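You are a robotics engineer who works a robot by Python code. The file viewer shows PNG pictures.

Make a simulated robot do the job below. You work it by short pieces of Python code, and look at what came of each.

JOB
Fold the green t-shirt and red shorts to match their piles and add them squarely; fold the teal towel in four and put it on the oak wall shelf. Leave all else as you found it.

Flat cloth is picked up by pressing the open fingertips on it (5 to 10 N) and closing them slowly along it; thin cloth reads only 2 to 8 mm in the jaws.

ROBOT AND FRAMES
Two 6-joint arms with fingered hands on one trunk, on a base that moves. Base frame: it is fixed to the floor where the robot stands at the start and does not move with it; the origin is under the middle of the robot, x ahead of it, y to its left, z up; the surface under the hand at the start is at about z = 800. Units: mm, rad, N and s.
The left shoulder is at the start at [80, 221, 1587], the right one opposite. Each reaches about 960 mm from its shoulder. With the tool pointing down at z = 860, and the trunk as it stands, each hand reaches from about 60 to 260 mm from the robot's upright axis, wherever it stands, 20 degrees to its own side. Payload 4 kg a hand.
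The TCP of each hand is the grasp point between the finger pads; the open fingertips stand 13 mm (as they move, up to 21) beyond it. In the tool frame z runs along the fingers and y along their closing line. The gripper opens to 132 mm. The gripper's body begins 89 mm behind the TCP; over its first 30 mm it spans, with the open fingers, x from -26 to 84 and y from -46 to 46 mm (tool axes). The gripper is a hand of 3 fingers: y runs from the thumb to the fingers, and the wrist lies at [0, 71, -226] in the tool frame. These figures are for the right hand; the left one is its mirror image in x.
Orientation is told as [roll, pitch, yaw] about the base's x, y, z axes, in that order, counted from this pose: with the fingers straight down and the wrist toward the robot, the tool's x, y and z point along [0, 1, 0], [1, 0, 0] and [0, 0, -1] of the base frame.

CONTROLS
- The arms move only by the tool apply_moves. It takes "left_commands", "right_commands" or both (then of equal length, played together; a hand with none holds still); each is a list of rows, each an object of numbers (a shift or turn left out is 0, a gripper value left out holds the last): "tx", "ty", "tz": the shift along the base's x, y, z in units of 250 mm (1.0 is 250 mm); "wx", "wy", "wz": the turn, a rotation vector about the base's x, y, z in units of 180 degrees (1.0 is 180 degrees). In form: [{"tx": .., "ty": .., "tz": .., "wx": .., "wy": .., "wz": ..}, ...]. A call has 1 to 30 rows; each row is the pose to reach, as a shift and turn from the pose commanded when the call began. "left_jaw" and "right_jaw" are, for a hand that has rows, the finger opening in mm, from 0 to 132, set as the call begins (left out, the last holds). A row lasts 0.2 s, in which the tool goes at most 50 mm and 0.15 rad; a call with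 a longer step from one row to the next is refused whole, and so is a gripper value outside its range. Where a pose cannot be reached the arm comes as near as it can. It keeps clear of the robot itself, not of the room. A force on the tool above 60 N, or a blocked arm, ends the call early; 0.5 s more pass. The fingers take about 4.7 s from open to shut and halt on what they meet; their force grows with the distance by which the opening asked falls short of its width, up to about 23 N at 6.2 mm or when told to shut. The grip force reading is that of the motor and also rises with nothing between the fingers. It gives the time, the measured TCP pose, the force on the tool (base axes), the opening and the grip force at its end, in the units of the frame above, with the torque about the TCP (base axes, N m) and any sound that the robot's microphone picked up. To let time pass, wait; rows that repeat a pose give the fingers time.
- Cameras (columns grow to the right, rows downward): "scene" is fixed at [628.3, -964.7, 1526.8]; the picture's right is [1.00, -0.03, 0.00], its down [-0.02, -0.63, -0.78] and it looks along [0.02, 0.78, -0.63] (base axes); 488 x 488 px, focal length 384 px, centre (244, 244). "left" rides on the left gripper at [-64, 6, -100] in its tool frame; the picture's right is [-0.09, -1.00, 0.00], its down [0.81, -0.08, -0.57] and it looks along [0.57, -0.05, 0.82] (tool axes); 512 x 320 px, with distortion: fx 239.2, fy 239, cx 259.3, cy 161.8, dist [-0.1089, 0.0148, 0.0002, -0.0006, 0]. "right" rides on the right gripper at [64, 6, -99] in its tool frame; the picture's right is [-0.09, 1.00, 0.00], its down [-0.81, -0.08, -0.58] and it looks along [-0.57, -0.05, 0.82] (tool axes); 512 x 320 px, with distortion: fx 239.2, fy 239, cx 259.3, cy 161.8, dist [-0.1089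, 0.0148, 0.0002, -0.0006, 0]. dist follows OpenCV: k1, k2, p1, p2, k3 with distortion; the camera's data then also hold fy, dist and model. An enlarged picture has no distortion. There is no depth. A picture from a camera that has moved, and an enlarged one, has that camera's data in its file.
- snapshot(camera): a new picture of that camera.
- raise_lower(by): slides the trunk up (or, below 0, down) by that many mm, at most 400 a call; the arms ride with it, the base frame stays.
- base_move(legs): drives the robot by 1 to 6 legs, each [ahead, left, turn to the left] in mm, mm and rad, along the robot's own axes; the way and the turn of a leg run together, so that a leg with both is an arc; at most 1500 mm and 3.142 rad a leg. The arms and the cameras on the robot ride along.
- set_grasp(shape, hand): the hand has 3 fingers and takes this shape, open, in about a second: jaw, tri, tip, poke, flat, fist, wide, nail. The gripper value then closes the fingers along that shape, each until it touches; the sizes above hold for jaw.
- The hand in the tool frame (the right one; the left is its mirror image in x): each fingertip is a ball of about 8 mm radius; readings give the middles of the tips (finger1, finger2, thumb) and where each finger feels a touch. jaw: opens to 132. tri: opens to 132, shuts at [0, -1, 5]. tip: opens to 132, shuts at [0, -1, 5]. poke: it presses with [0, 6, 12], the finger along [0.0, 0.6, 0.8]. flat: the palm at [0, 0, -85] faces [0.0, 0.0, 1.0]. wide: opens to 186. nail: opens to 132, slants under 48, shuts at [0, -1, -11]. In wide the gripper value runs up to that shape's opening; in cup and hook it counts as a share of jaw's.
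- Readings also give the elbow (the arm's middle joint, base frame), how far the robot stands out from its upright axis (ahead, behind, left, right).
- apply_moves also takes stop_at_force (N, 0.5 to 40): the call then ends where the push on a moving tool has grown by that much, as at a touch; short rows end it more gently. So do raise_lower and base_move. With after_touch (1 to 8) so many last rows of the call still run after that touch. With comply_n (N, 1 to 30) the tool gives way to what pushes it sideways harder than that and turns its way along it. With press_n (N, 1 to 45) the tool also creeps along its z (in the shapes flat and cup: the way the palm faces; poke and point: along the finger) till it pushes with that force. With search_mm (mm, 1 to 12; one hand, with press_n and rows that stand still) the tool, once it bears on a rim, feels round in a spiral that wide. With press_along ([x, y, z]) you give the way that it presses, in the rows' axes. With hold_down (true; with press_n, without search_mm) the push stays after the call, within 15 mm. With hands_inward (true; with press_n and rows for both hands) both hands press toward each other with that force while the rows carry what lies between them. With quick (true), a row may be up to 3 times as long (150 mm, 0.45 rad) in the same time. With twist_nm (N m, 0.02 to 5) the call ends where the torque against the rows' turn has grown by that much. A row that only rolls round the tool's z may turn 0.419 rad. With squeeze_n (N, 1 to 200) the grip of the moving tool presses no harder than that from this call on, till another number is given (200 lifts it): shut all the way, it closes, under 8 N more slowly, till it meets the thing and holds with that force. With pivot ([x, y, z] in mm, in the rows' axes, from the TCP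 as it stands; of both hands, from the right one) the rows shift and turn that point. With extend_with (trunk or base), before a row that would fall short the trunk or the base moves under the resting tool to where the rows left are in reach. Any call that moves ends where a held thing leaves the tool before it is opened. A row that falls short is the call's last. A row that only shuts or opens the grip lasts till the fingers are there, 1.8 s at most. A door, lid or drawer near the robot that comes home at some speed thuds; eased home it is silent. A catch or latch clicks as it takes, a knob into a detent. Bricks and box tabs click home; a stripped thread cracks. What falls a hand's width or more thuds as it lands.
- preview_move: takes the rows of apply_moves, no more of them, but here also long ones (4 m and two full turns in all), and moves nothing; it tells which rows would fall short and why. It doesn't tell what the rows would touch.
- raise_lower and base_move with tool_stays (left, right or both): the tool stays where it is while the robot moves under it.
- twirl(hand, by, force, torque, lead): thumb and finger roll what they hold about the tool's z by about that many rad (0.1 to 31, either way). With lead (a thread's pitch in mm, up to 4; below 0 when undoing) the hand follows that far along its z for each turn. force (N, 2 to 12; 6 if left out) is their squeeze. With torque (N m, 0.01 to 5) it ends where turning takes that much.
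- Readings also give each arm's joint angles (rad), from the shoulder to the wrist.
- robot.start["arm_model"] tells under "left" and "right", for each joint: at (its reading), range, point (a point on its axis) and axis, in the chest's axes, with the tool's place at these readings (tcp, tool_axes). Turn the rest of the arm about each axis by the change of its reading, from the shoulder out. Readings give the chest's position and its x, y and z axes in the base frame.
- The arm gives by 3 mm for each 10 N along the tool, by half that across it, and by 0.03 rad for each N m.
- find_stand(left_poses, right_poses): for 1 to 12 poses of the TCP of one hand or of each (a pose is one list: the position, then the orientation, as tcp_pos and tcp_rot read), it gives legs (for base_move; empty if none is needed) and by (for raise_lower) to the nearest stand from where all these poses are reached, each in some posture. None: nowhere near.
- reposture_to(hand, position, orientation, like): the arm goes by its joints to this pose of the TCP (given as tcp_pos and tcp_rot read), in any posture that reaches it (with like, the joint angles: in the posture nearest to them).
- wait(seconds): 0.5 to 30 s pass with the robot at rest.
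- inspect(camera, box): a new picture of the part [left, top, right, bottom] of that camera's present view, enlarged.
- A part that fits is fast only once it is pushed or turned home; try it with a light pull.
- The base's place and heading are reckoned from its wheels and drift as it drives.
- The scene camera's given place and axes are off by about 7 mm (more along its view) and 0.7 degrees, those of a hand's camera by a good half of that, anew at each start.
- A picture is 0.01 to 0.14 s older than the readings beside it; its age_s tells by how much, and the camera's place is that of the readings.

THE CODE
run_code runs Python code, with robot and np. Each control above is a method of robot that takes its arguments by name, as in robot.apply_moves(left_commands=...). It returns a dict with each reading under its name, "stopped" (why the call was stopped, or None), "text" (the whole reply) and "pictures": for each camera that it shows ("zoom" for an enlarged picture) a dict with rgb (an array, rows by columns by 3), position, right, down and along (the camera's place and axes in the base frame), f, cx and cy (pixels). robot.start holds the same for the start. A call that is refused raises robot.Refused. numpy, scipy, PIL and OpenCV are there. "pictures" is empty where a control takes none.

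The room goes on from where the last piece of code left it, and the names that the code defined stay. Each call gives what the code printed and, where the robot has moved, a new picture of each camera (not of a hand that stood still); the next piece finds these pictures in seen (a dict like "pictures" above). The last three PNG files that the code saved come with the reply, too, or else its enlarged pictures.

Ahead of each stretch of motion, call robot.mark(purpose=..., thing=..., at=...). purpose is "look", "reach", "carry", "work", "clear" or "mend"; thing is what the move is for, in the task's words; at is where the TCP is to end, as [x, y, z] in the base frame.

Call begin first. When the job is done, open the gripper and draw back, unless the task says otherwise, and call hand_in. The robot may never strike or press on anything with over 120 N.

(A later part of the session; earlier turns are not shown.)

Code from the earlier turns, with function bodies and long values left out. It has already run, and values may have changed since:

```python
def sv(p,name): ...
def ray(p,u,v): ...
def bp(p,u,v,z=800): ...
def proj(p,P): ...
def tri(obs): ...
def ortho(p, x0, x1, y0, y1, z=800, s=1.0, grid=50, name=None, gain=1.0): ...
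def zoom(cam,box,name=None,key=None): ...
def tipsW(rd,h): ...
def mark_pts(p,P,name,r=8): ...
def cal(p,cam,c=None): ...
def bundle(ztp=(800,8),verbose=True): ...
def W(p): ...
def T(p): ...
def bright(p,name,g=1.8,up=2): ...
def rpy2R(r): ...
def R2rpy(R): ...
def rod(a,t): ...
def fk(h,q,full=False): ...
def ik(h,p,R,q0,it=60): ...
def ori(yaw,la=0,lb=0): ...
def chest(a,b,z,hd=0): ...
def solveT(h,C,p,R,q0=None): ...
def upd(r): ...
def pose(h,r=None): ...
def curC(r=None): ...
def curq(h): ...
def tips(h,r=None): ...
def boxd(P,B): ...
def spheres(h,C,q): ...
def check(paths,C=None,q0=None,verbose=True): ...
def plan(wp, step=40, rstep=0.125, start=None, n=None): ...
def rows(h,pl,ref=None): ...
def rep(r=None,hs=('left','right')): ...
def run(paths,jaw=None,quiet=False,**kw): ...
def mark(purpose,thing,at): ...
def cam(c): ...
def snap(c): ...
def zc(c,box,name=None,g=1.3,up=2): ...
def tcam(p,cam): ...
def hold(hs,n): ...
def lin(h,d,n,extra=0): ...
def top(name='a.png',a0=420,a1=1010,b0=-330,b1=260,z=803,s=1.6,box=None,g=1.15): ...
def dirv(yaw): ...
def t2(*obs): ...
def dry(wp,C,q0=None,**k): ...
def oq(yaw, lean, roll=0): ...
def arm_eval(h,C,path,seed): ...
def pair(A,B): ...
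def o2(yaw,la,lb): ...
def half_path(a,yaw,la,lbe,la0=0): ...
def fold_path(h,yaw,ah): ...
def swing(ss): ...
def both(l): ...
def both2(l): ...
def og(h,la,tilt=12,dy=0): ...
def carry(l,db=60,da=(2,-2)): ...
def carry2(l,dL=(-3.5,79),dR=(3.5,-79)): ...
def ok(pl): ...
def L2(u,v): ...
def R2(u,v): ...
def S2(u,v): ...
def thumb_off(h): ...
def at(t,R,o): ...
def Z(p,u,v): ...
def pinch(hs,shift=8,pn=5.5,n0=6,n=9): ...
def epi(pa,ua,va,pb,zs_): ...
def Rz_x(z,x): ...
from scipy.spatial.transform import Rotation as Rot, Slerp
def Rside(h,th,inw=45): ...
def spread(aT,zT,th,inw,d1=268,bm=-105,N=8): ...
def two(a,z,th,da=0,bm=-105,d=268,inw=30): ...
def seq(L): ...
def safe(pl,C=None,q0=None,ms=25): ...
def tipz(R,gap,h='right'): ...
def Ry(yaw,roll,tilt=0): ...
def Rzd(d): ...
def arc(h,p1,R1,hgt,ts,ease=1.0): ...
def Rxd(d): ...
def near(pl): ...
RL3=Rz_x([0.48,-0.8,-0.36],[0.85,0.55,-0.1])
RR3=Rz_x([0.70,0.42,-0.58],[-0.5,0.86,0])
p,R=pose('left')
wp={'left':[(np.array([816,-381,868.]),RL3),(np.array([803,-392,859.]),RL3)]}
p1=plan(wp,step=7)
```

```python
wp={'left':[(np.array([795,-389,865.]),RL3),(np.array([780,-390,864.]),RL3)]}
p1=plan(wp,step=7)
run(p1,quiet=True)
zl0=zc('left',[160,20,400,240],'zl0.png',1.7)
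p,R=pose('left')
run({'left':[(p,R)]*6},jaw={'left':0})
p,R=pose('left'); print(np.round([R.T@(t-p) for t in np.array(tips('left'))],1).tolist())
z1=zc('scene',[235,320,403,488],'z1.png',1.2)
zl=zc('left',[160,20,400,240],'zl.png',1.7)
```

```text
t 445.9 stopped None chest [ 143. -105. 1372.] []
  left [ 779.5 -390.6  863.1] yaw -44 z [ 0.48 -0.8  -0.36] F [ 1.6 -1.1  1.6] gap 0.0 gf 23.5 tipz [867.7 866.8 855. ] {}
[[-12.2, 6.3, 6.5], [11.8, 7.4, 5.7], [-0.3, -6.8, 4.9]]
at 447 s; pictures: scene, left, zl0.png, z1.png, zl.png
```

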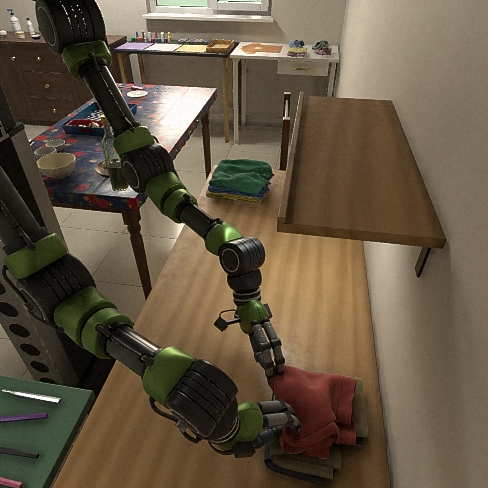

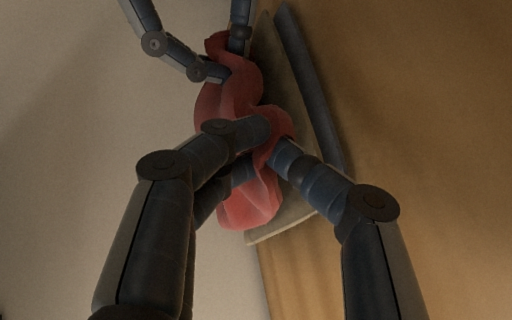

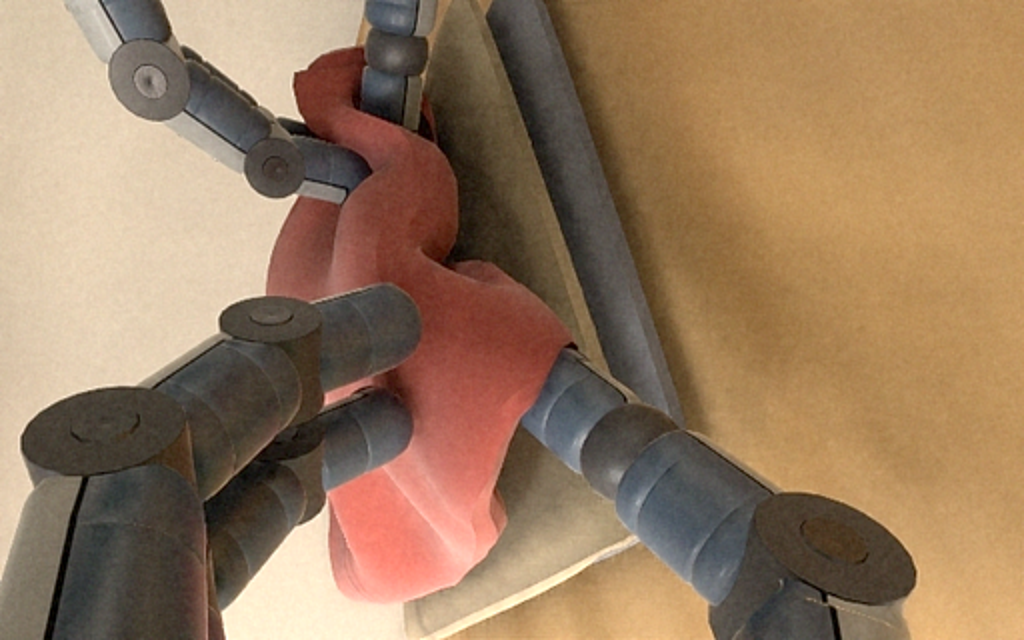

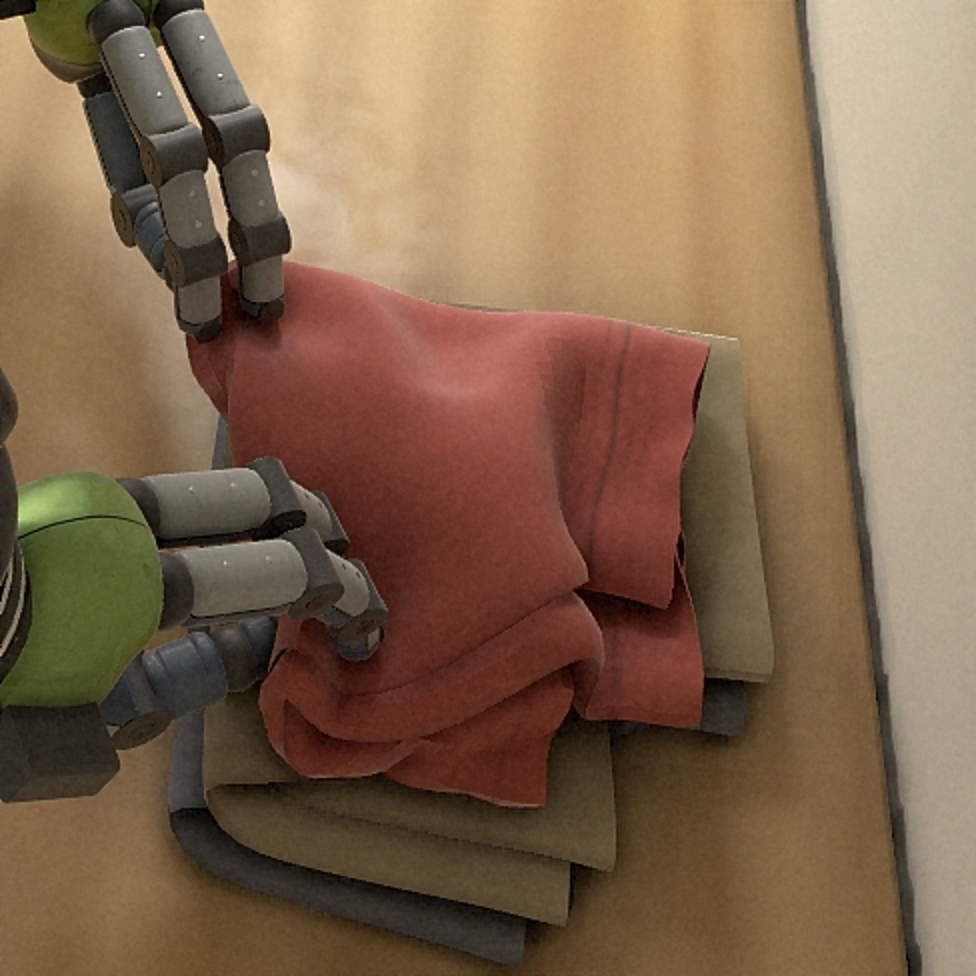

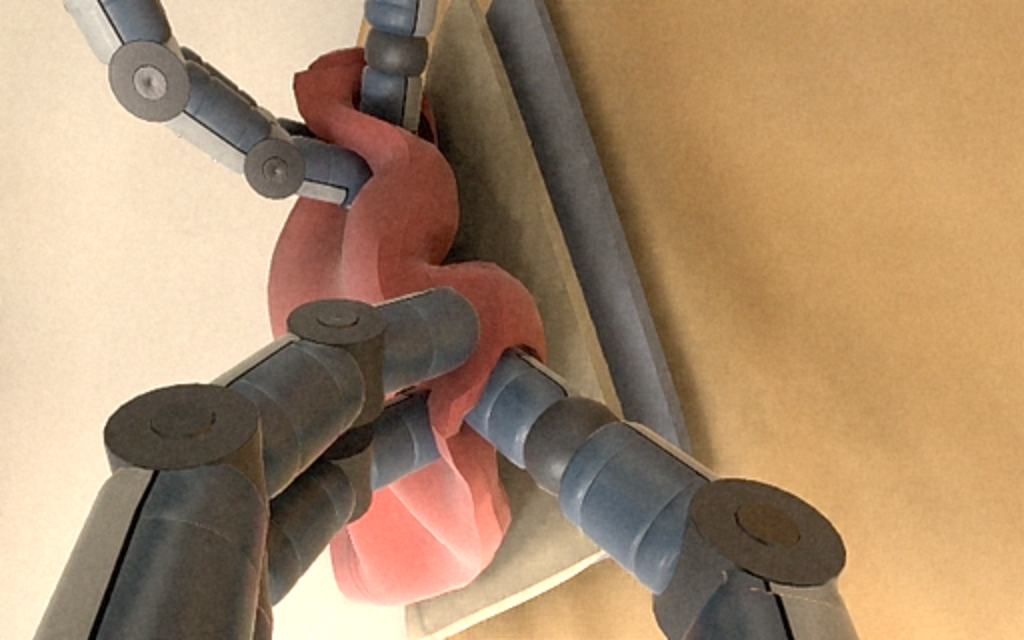

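```python
RL4=Rz_x([0.60,-0.78,-0.16],[0.79,0.61,0]); RR4=Rz_x([0.80,0.50,-0.33],[-0.53,0.85,0])
C=chest(143,-105,1312,0)
wp={'left':[(np.array([800,-380,905.]),RL3),(np.array([840,-372,955.]),RL4),(np.array([875,-370,990.]),RL4),(np.array([900,-370,990.]),RL4)],
    'right':[(np.array([822,-500,903.]),RR3),(np.array([848,-504,955.]),RR4),(np.array([878,-504,990.]),RR4),(np.array([903,-504,990.]),RR4)]}
p1=plan(wp,step=15); check(p1,C); print(near(p1))
```

```text
left bad [] shelf 11.0 @ 14 table 61.0 elbow 0.94 1.17 j5 0.28 j6 1.08 1.31 j7 0.44
right bad [] shelf 164.0 @ 3 table 83.0 elbow 1.28 1.48 j5 0.48 j6 1.65 1.81 j7 0.98
  between arms 85 @ 0
(72, 'f', 'f', 0)
at 447 s; pictures: none, as the robot has not moved
```

```python
RL4=Rz_x([0.62,-0.78,-0.05],[0.79,0.61,0]); RR4=Rz_x([0.82,0.50,-0.25],[-0.53,0.85,0])
wp={'left':[(np.array([798,-380,905.]),Rz_x([0.53,-0.8,-0.25],[0.83,0.55,0])),(np.array([825,-372,955.]),RL4),(np.array([850,-370,992.]),RL4)],
    'right':[(np.array([820,-500,903.]),RR3),(np.array([835,-504,955.]),RR4),(np.array([853,-504,992.]),RR4)]}
mark('carry','red shorts',[850,-370,992])
r=robot.raise_lower(by=-60,tool_stays='both'); upd(r); rep()
p1=plan(wp,step=15)
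if safe(p1,ms=22):
    run(p1)
    z1=zc('scene',[235,300,423,488],'z1.png',1.2)
    zl=zc('left',[160,0,512,260],'zl.png',1.5)
    zr=zc('right',[0,0,352,260],'zr.png',1.5)
```

```text
t 448.4 stopped None chest [ 143. -105. 1312.] []
  left [ 779.2 -389.9  863.6] yaw -44 z [ 0.48 -0.8  -0.36] F [ 1.3 -1.2  1.7] gap 0.0 gf 22.9 tipz [868.2 867.3 855.5] {}
  right [ 817.7 -494.6  861.1] yaw 30 z [ 0.7   0.42 -0.58] F [ 1.3 -1.2 -0.4] gap 0.0 gf 23.1 tipz [863.4 863.1 848.9] {}
left bad [] shelf 46.0 @ 11 table 59.0 elbow 1.07 1.23 j5 0.28 j6 0.99 1.2 j7 0.4
right bad [] shelf 166.0 @ 3 table 83.0 elbow 1.42 1.51 j5 0.55 j6 1.64 1.82 j7 0.99
  between arms 86 @ 0
SAFE 12
t 451.5 stopped None chest [ 143. -105. 1312.] []
  left [ 849.8 -372.7  992. ] yaw -49 z [ 0.62 -0.78 -0.05] F [-0.5 -6.3  0.4] gap 0.0 gf 22.7 tipz [ 998.  1001.   985.7] {}
  right [ 854.3 -502.1  991.4] yaw 32 z [ 0.83  0.5  -0.25] F [ 3.4  4.9 -0.8] gap 0.0 gf 23.0 tipz [997.5 997.3 980.6] {}
at 453 s; pictures: scene, right, left, z1.png, zl.png, zr.png
```

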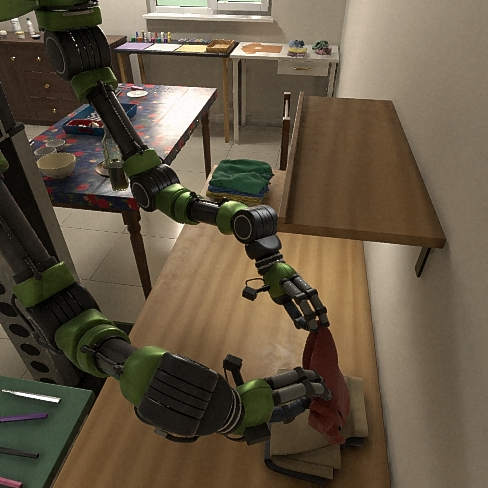

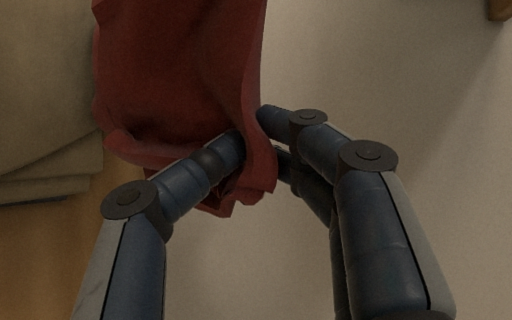

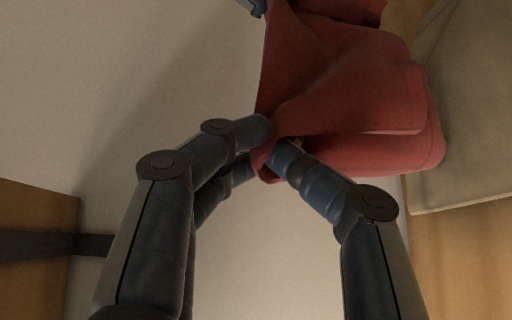

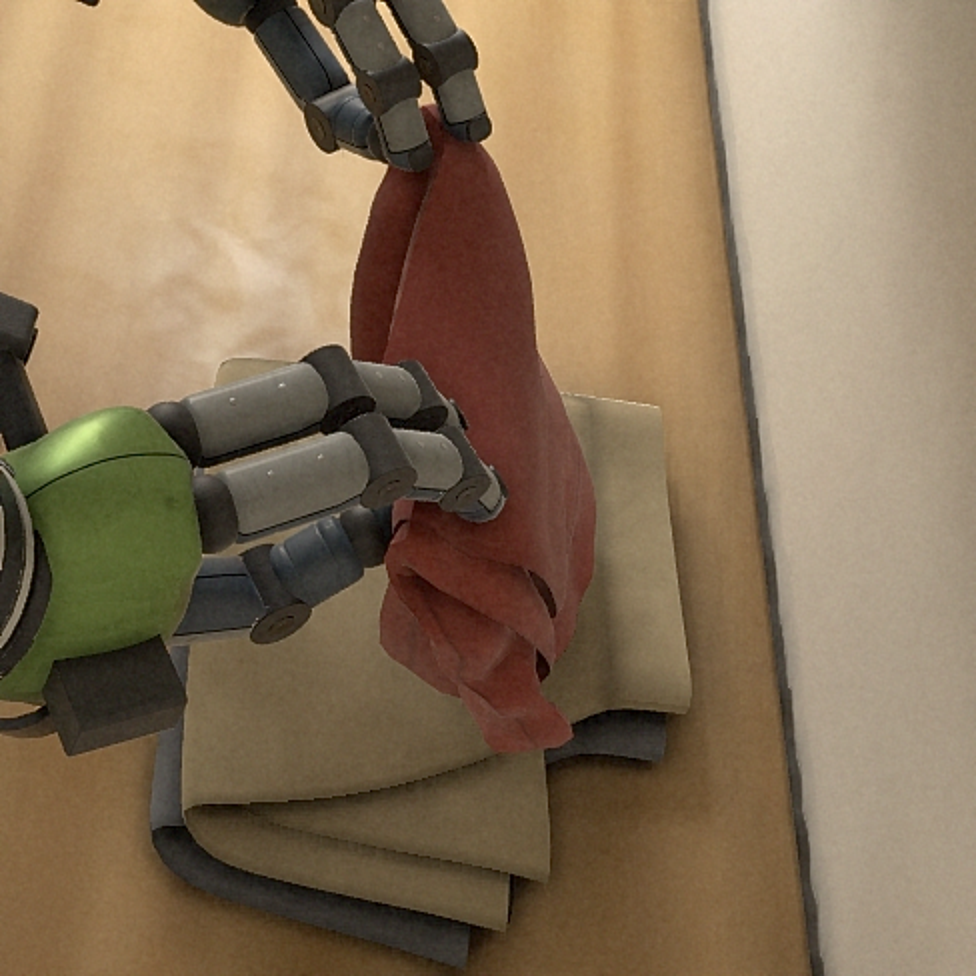

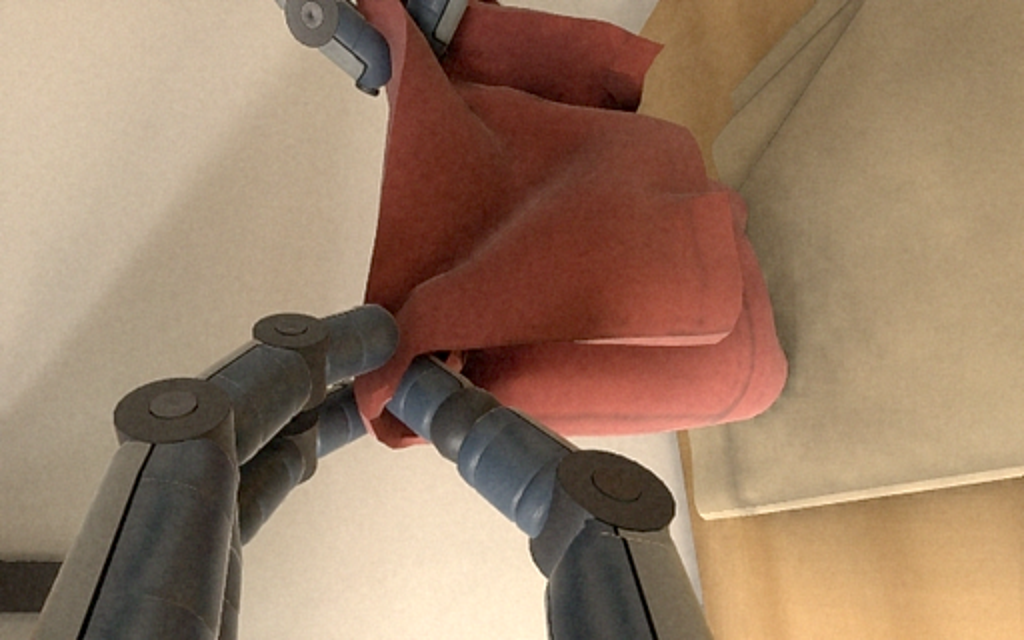

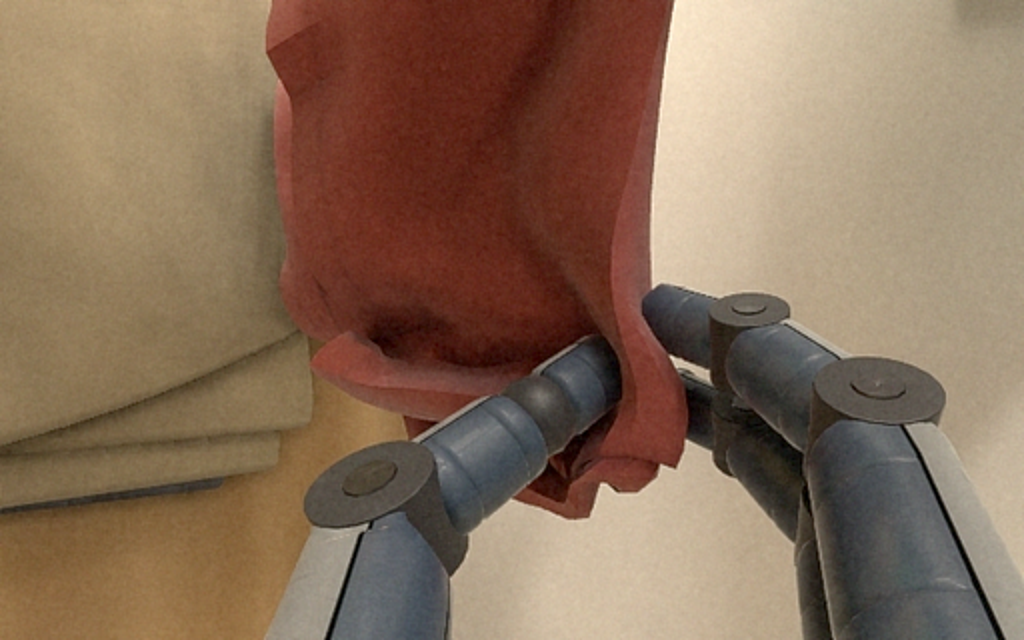

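```python
def both(a,z,k,db=0):
    RL=Slerp([0,1],Rot.from_matrix([RL4,RL3]))(k).as_matrix(); RR=Slerp([0,1],Rot.from_matrix([RR4,RR3]))(k).as_matrix()
    return {'left':(np.array([a-4,-373+db,z],float),RL),'right':(np.array([a+4,-500+db,z],float),RR)}
wp=seq([both(885,997,0,-3),both(920,997,0,-6),both(914,975,0,-6),both(890,940,0.15,-4),both(862,910,0.4,0),both(835,885,0.7,2)])
p1=plan(wp,step=12)
if safe(p1,ms=22):
    run(p1)
    z1=zc('scene',[235,320,403,488],'z1.png',1.2)
    zl=zc('left',[160,0,480,260],'zl.png',1.5)
    zr=zc('right',[30,0,352,260],'zr.png',1.5)
```

```text
left bad [] shelf 28.0 @ 5 table 65.0 elbow 0.79 1.18 j5 0.36 j6 0.85 1.09 j7 0.5
right bad [] shelf 174.0 @ 2 table 90.0 elbow 1.2 1.48 j5 0.54 j6 1.52 1.67 j7 0.99
  between arms 104 @ 19
SAFE 20
t 457.9 stopped None chest [ 143. -105. 1312.] []
  left [ 831.5 -369.9  885.2] yaw -42 z [ 0.53 -0.8  -0.27] F [ 0.9 -4.9  1.7] gap 0.0 gf 23.0 tipz [890.3 891.5 878.3] {}
  right [ 838.5 -499.   885.2] yaw 30 z [ 0.75  0.45 -0.49] F [2.6 2.6 0.3] gap 0.0 gf 23.0 tipz [889.1 888.4 873.3] {}
at 458 s; pictures: scene, right, left, z1.png, zl.png, zr.png
```

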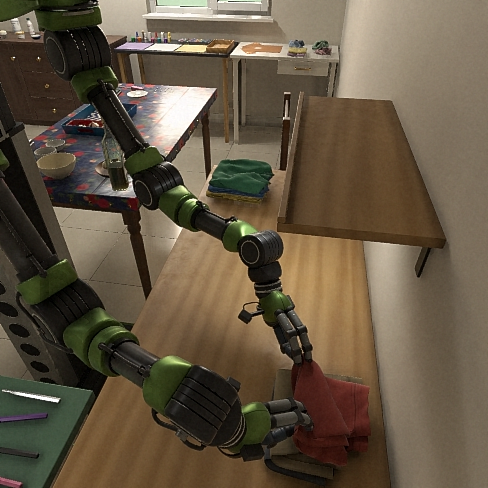

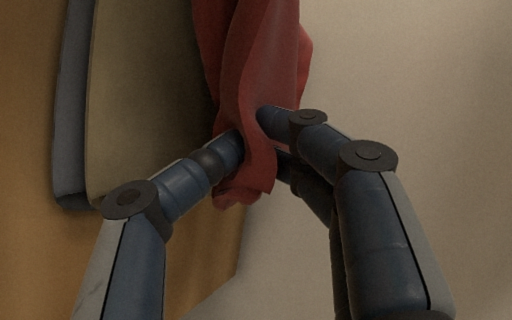

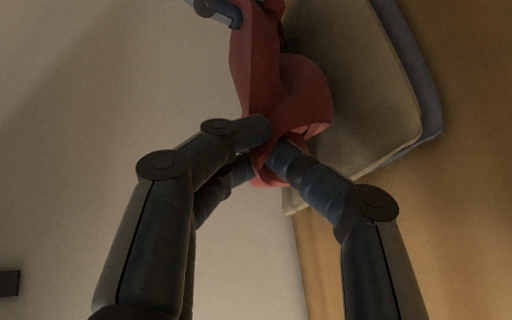

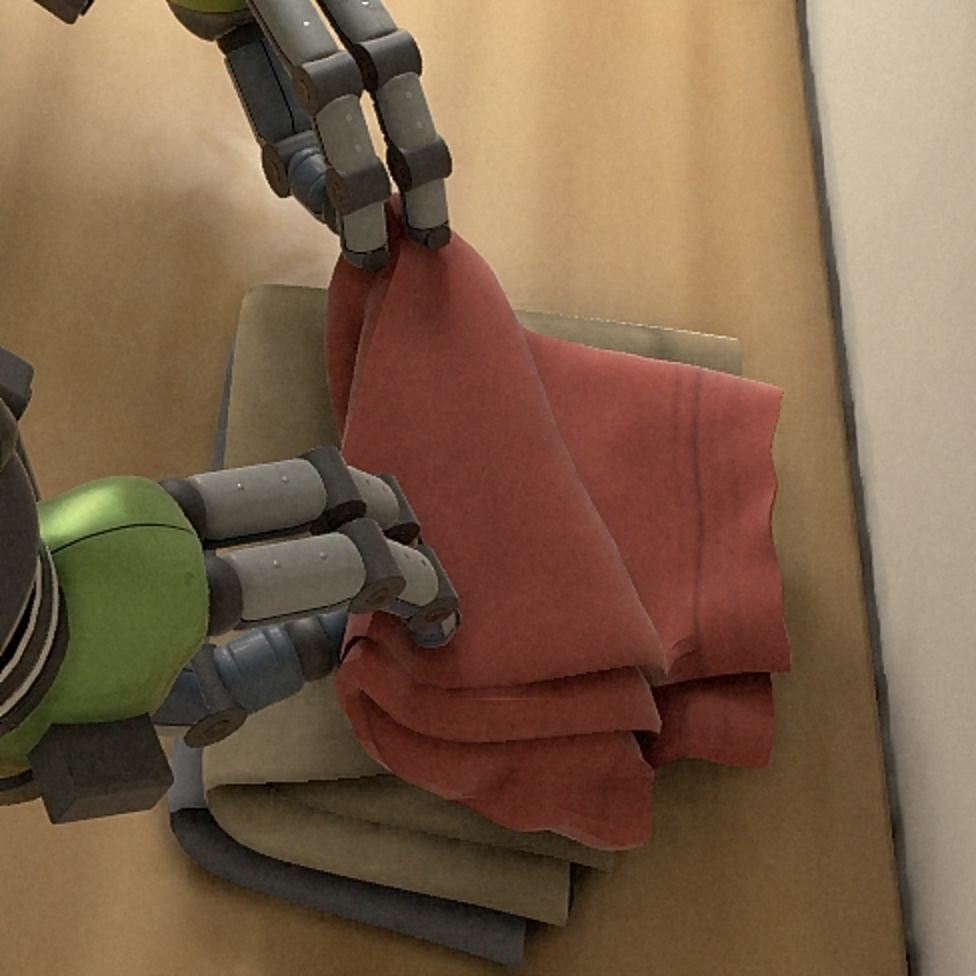

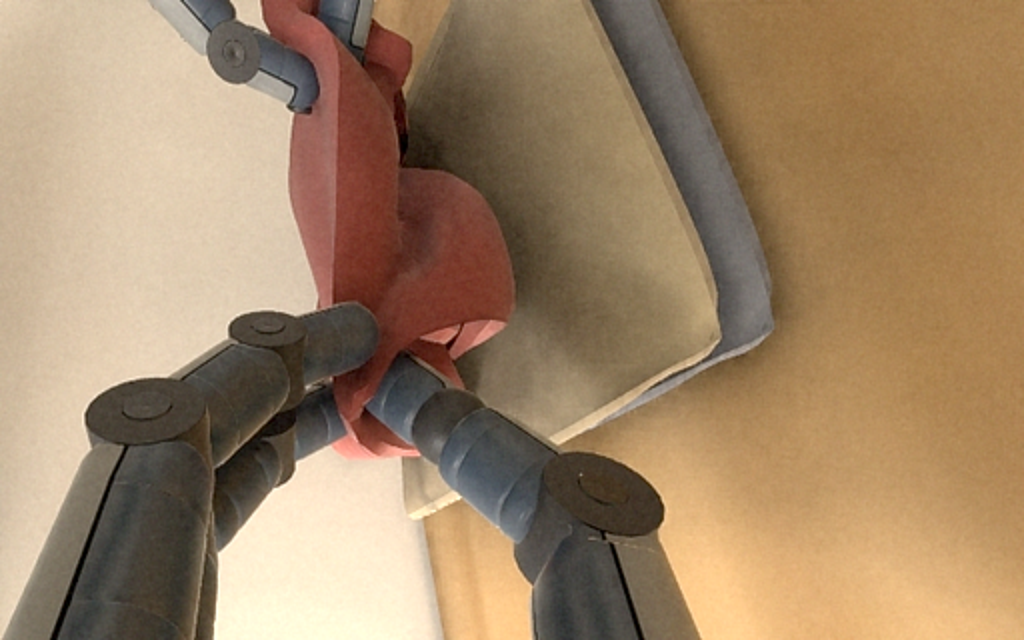

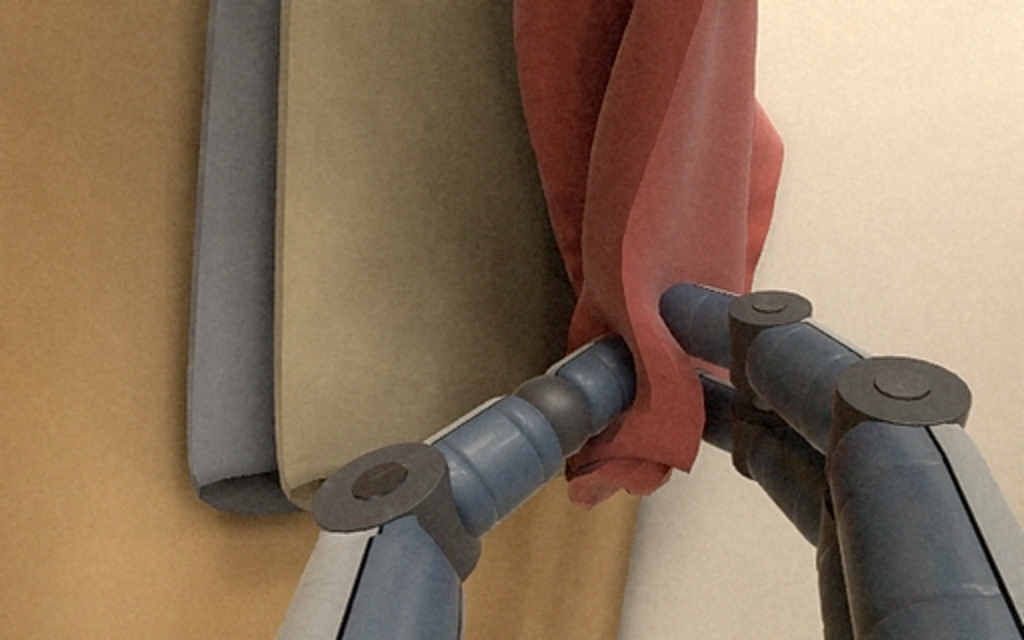

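```python
wp={'left':[(np.array([808,-364,872.]),RL3),(np.array([790,-362,860.]),RL3)],'right':[(np.array([818,-491,871.]),RR3),(np.array([803,-489,858.]),RR3)]}
p1=plan(wp,step=8)
if safe(p1,ms=22):
    run(p1)
    z1=zc('scene',[235,320,403,488],'z1.png',1.2)
    zl=zc('left',[160,0,480,260],'zl.png',1.5)
    zr=zc('right',[30,0,352,260],'zr.png',1.5)
```

```text
left bad [] shelf 95.0 @ 3 table 50.0 elbow 0.97 1.08 j5 0.31 j6 1.12 1.23 j7 0.45
right bad [] shelf 172.0 @ 3 table 73.0 elbow 1.39 1.47 j5 0.3 j6 1.68 1.75 j7 0.97
  between arms 103 @ 5
SAFE 8
t 460.3 stopped None chest [ 143. -105. 1312.] []
  left [ 790.1 -361.1  859. ] yaw -43 z [ 0.48 -0.8  -0.36] F [ 1.8 -3.4  1.3] gap 0.0 gf 23.2 tipz [863.7 864.  851.9] {}
  right [ 802.4 -488.9  858. ] yaw 30 z [ 0.7   0.42 -0.58] F [2.1 1.5 0.6] gap 0.0 gf 22.8 tipz [861.  860.1 846.5] {}
at 460 s; pictures: scene, right, left, z1.png, zl.png, zr.png
```

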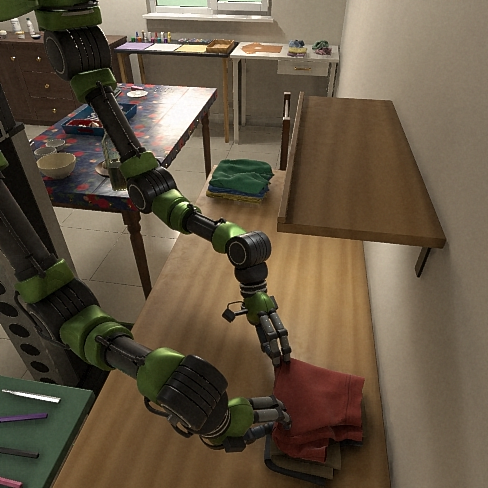

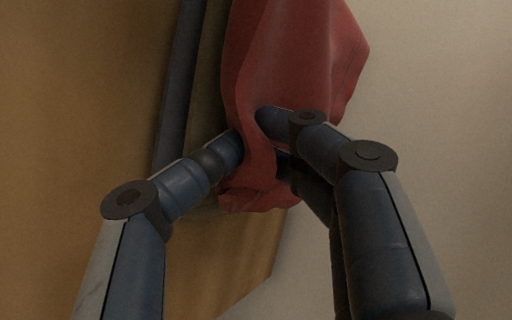

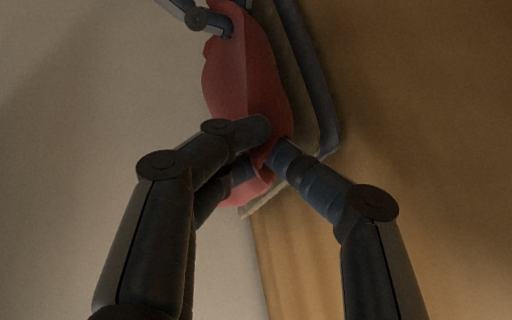

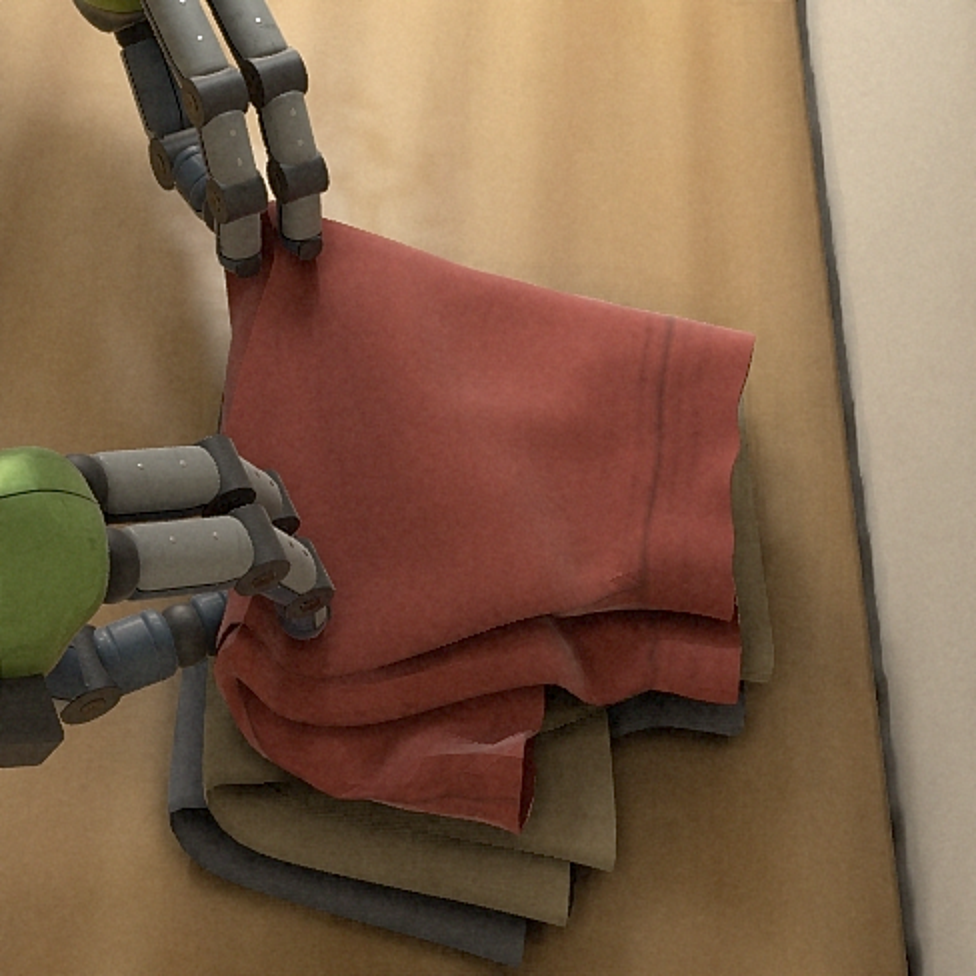

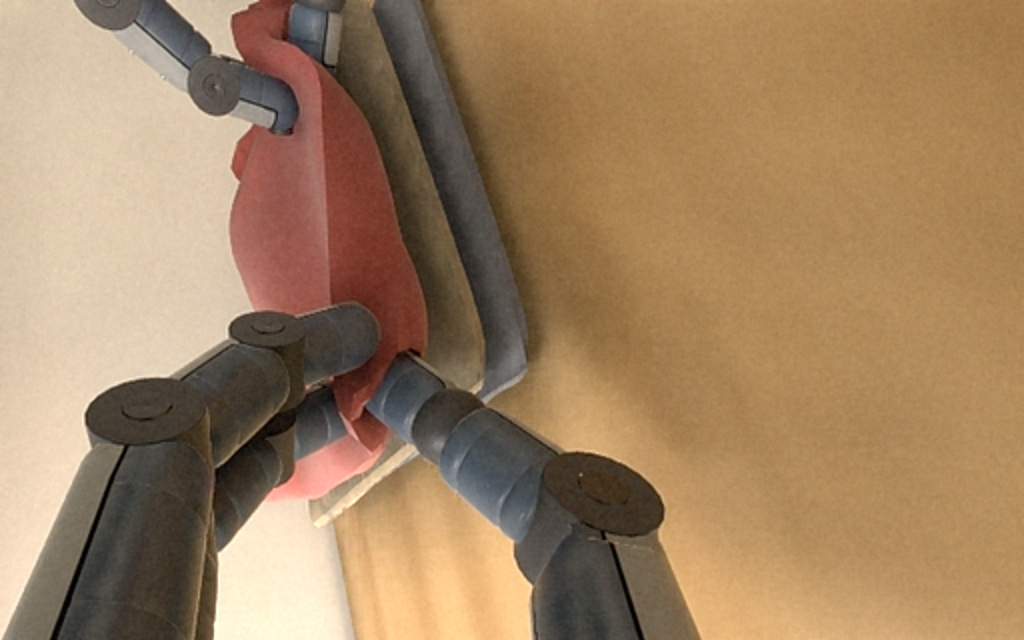

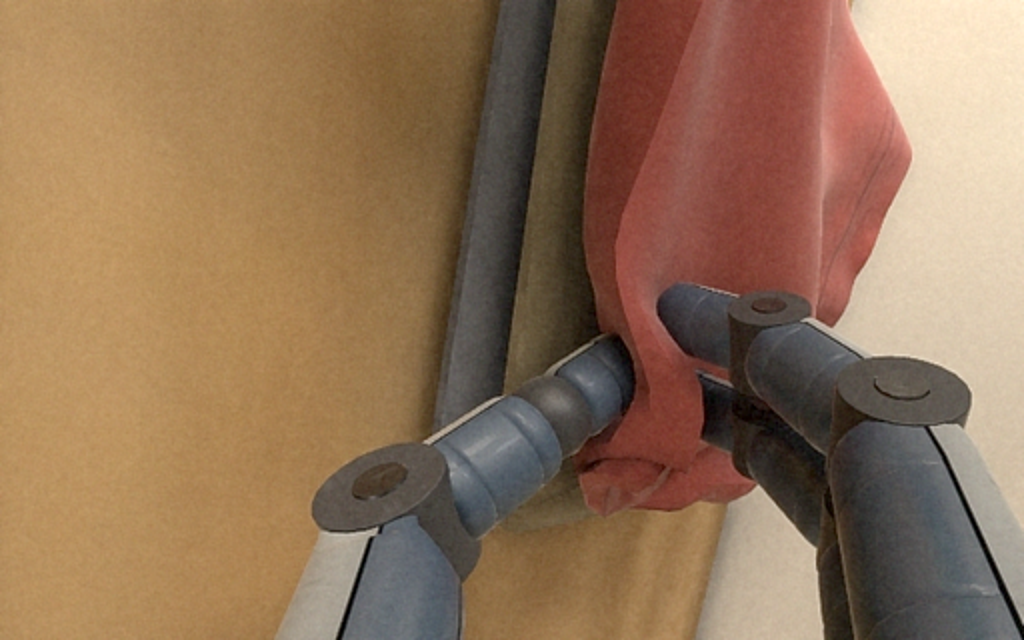

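```python
wp={'left':[(np.array([792,-369,855.]),RL3)],'right':[(np.array([805,-497,855.]),RR3)]}
run(plan(wp,step=5),quiet=True)
mark('clear','red shorts',[760,-310,880])
pl={h:[(pose(h)[0]+np.array([0,0,0.8])*min(i+1,4),pose(h)[1]) for i in range(5)] for h in ('left','right')}
run(pl,jaw={'left':18,'right':24})
pL,_=pose('left'); pR,_=pose('right')
wp={'left':[(pL+[-12,34,3],RL3),(pL+[-22,55,25],RL3)],'right':[(pR+[-34,-14,2],RR3),(pR+[-52,-24,22],RR3)]}
p1=plan(wp,step=10)
if safe(p1,ms=22):
    run(p1)
    z1=zc('scene',[245,340,393,488],'z1.png',1.2)
    zl=zc('left',[160,0,480,260],'zl.png',1.5)
    zr=zc('right',[90,0,412,260],'zr.png',1.5)
```

```text
t 463.6 stopped None chest [ 143. -105. 1312.] []
  left [ 791.2 -368.2  858.6] yaw -43 z [ 0.48 -0.8  -0.36] F [ 1.5 -1.4  1.2] gap 17.2 gf 0.1 tipz [873.2 871.1 839.8] {}
  right [ 804.8 -497.8  857.5] yaw 30 z [ 0.7   0.42 -0.58] F [ 1.7 -0.8 -0.1] gap 18.0 gf 0.7 tipz [867.8 868.  840.6] {}
left bad [] shelf 99.0 @ 8 table 49.0 elbow 1.07 1.36 j5 0.3 j6 1.23 1.39 j7 0.44
right bad [] shelf 190.0 @ 0 table 73.0 elbow 1.46 1.62 j5 0.24 j6 1.74 1.85 j7 1.04
  between arms 114 @ 0
SAFE 9
t 465.8 stopped None chest [ 142. -105. 1312.] []
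  left [ 769.2 -313.7  883.7] yaw -43 z [ 0.48 -0.8  -0.36] F [ 1.7 -1.9  1.9] gap 17.2 gf 0.1 tipz [898.3 896.2 864.9] {}
  right [ 752.6 -521.9  879.5] yaw 31 z [ 0.7   0.42 -0.58] F [ 1.6 -0.6 -0.4] gap 24.0 gf 0.0 tipz [892.6 892.8 859.9] {}
at 466 s; pictures: scene, right, left, z1.png, zl.png, zr.png
```

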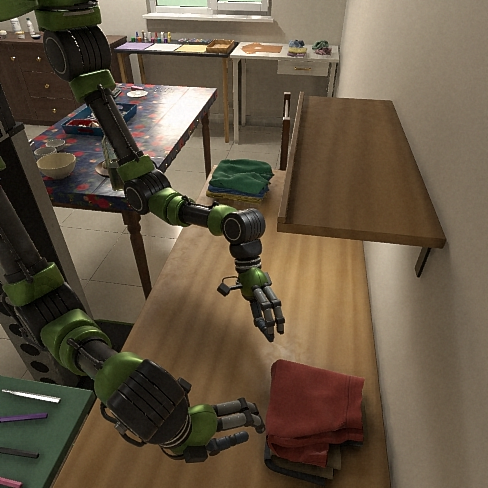

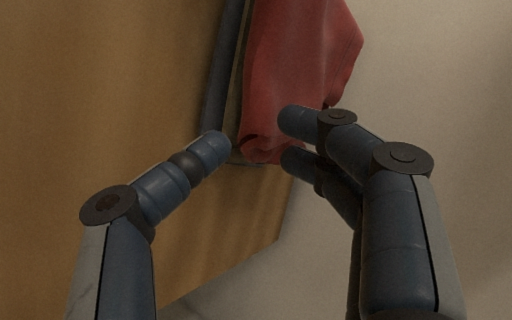

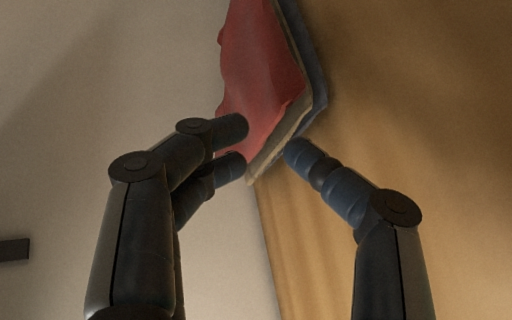

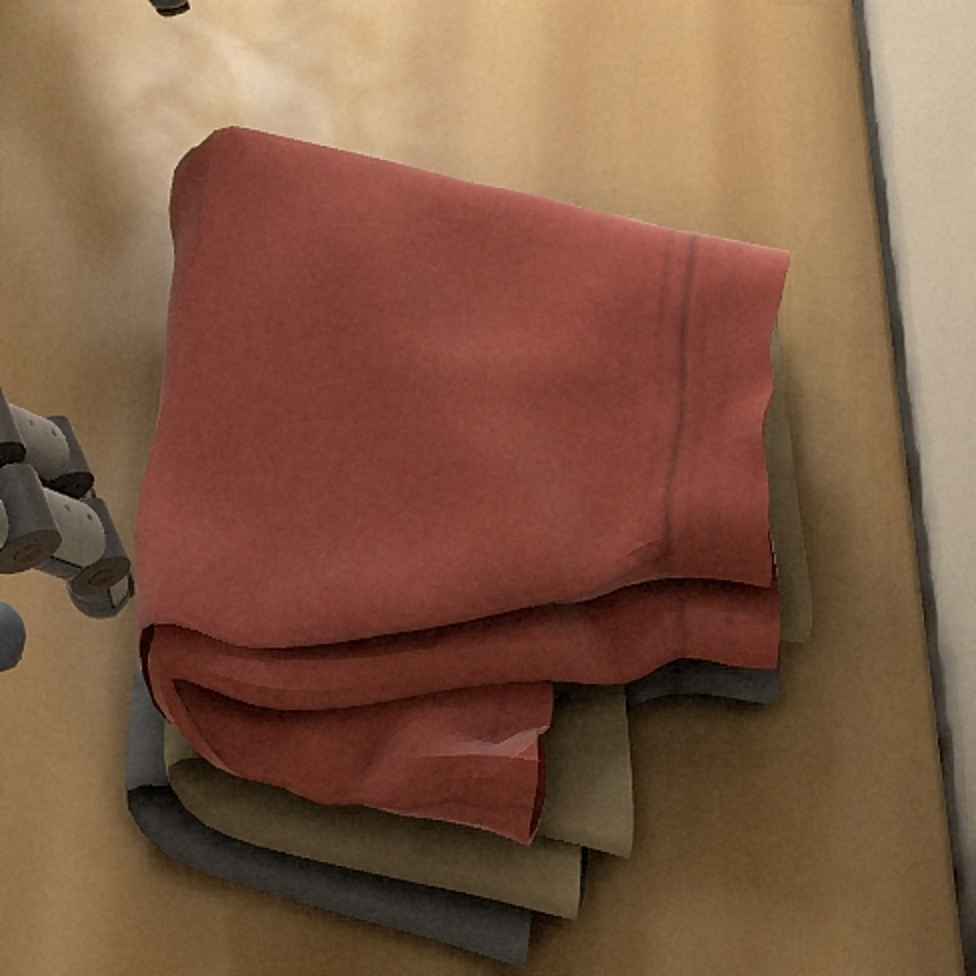

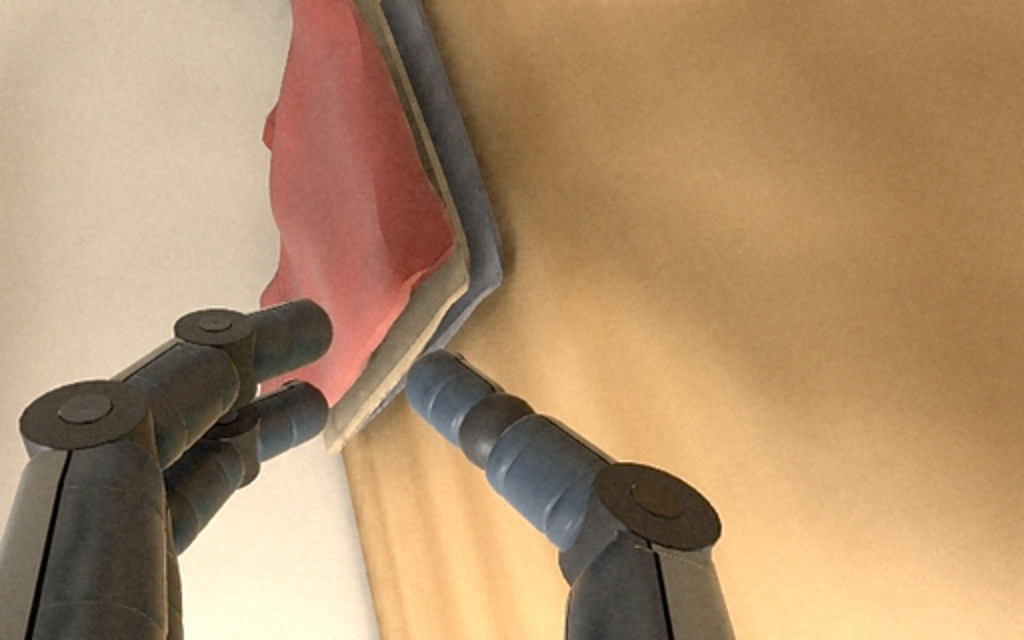

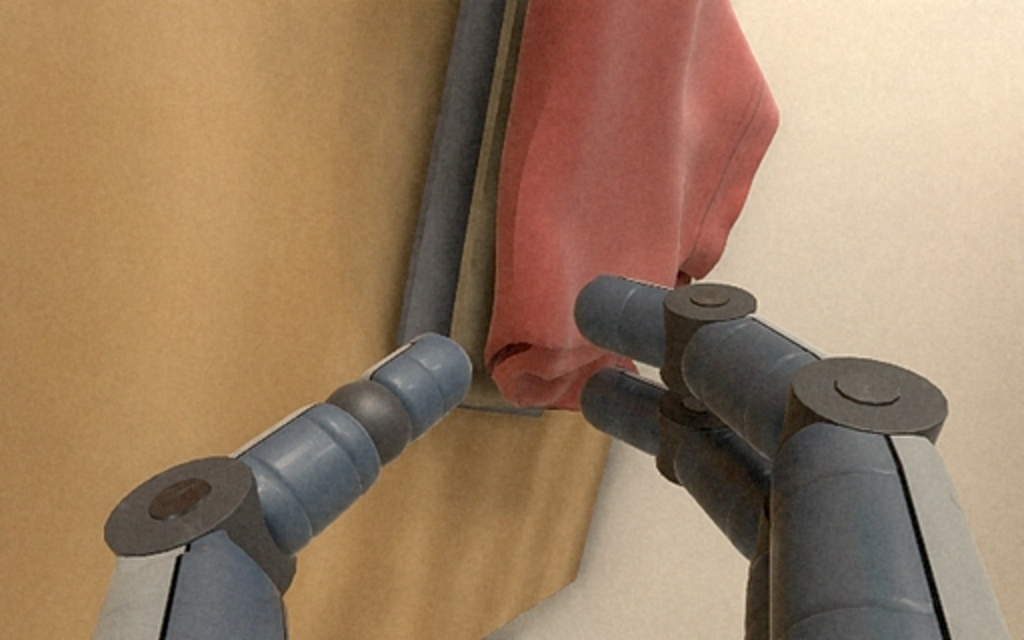

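```python
rep()
print('waist +b',tri([Z(z1,790,253),Z(zr,778,118)]))
print('waist -b top',tri([Z(z1,772,585),Z(zl,264,132)]), tri([Z(z1,772,585),Z(zr,700,278)]))
print('fold +b',tri([Z(z1,230,127),Z(zl,415,280)]), tri([Z(z1,172,200),Z(zl,455,245)]))
print('fold -b',tri([Z(z1,142,630),Z(zr,492,362)]))
top('ts.png',740,1000,-600,-320,840,3.2)
```

```text
t 465.8 stopped None chest [ 142. -105. 1312.] []
  left [ 769.2 -313.7  883.7] yaw -43 z [ 0.48 -0.8  -0.36] F [ 1.7 -1.9  1.9] gap 17.2 gf 0.1 tipz [898.3 896.2 864.9] {}
  right [ 752.6 -521.9  879.5] yaw 31 z [ 0.7   0.42 -0.58] F [ 1.6 -0.6 -0.4] gap 24.0 gf 0.0 tipz [892.6 892.8 859.9] {}
waist +b (array([ 954.5, -381.3,  863.1]), [2.0, 2.0])
waist -b top (array([ 908.6, -510.2,  871.5]), [37.2, 37.2]) (array([ 945.8, -469.9,  847.1]), [0.7, 0.7])
fold +b (array([ 787.2, -356.7,  851.6]), [2.6, 2.6]) (array([ 776.1, -369.6,  835.1]), [3.4, 3.4])
fold -b (array([ 778.1, -518.4,  852.2]), [5.9, 5.9])
at 466 s; pictures: ts.png
```

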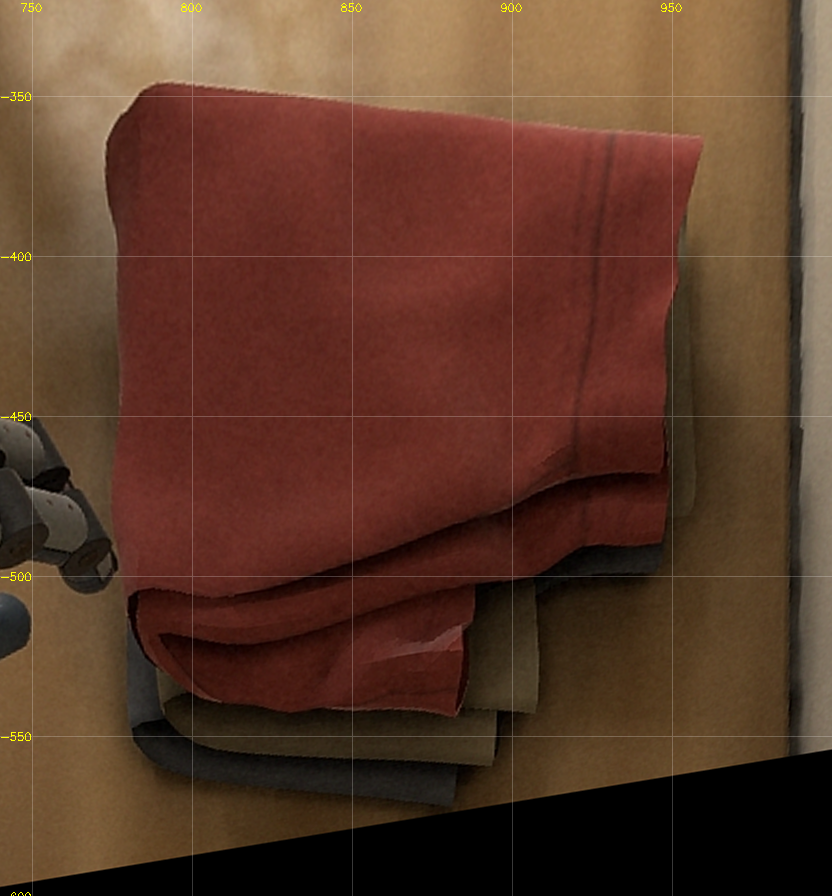

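```python
RP=Rz_x([0.66,0.36,-0.66],[-0.5,0.86,0]); print(tipz(RP,0))
wp={'right':[(np.array([800,-490,905.]),RR3),(np.array([900,-415,905.]),RP),(np.array([934,-392,890.]),RP),(np.array([936,-390,860.]),RP)],
    'left':[(np.array([730,-230,920.]),RL3),(np.array([690,-80,930.]),ori(0,55,-25)),(np.array([680,40,930.]),ori(30,55,-10)),(np.array([680,90,930.]),ori(40,55,-5))]}
p1=plan(wp,step=32)
if safe(p1,ms=22):
    mark('work','red shorts waistband',[936,-390,850])
    run(p1,jaw={'right':0},quiet=True)
    run(hold(['right'],6),press_n=4,press_along=[0,0,-1])
    p,R=pose('right')
    wp={'right':[(p+[0,0,25],R),(np.array([860,-430,915.]),R)]}
    p1=plan(wp,step=25)
    mark('clear','red shorts',[860,-430,915])
    if safe(p1,ms=22): run(p1)
    z1=zc('scene',[245,340,393,488],'z1.png',1.2)
    zr=zc('right',[60,0,412,260],'zr.png',1.5)
```

```text
[ 2.6  2.9 -9.4]
right bad [] shelf 48.0 @ 13 table 84.0 elbow 0.98 1.62 j5 0.24 j6 1.58 1.87 j7 1.02
left bad [] shelf 93.0 @ 1 table 60.0 elbow 1.44 2.25 j5 0.57 j6 1.44 1.82 j7 0.59
  between arms 194 @ 0
SAFE 17
t 472.0 stopped None chest [ 142. -103. 1312.] []
  right [ 936.4 -389.   851.5] yaw 30 z [ 0.66  0.36 -0.66] F [ 1.3 -0.8  0.7] gap 0.0 gf 23.6 tipz [852.1 850.2 851.7] {}
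right bad [] shelf 47.0 @ 3 table 89.0 elbow 0.99 1.44 j5 0.11 j6 1.59 1.87 j7 0.78
  between arms 347 @ 0
SAFE 7
t 473.9 stopped None chest [ 142. -104. 1312.] []
  right [ 860.1 -430.6  915. ] yaw 30 z [ 0.66  0.36 -0.66] F [ 1.7 -0.5 -0.1] gap 0.0 gf 3.0 tipz [916.8 914.7 911.2] {}
at 474 s; pictures: scene, right, left, z1.png, zr.png
```

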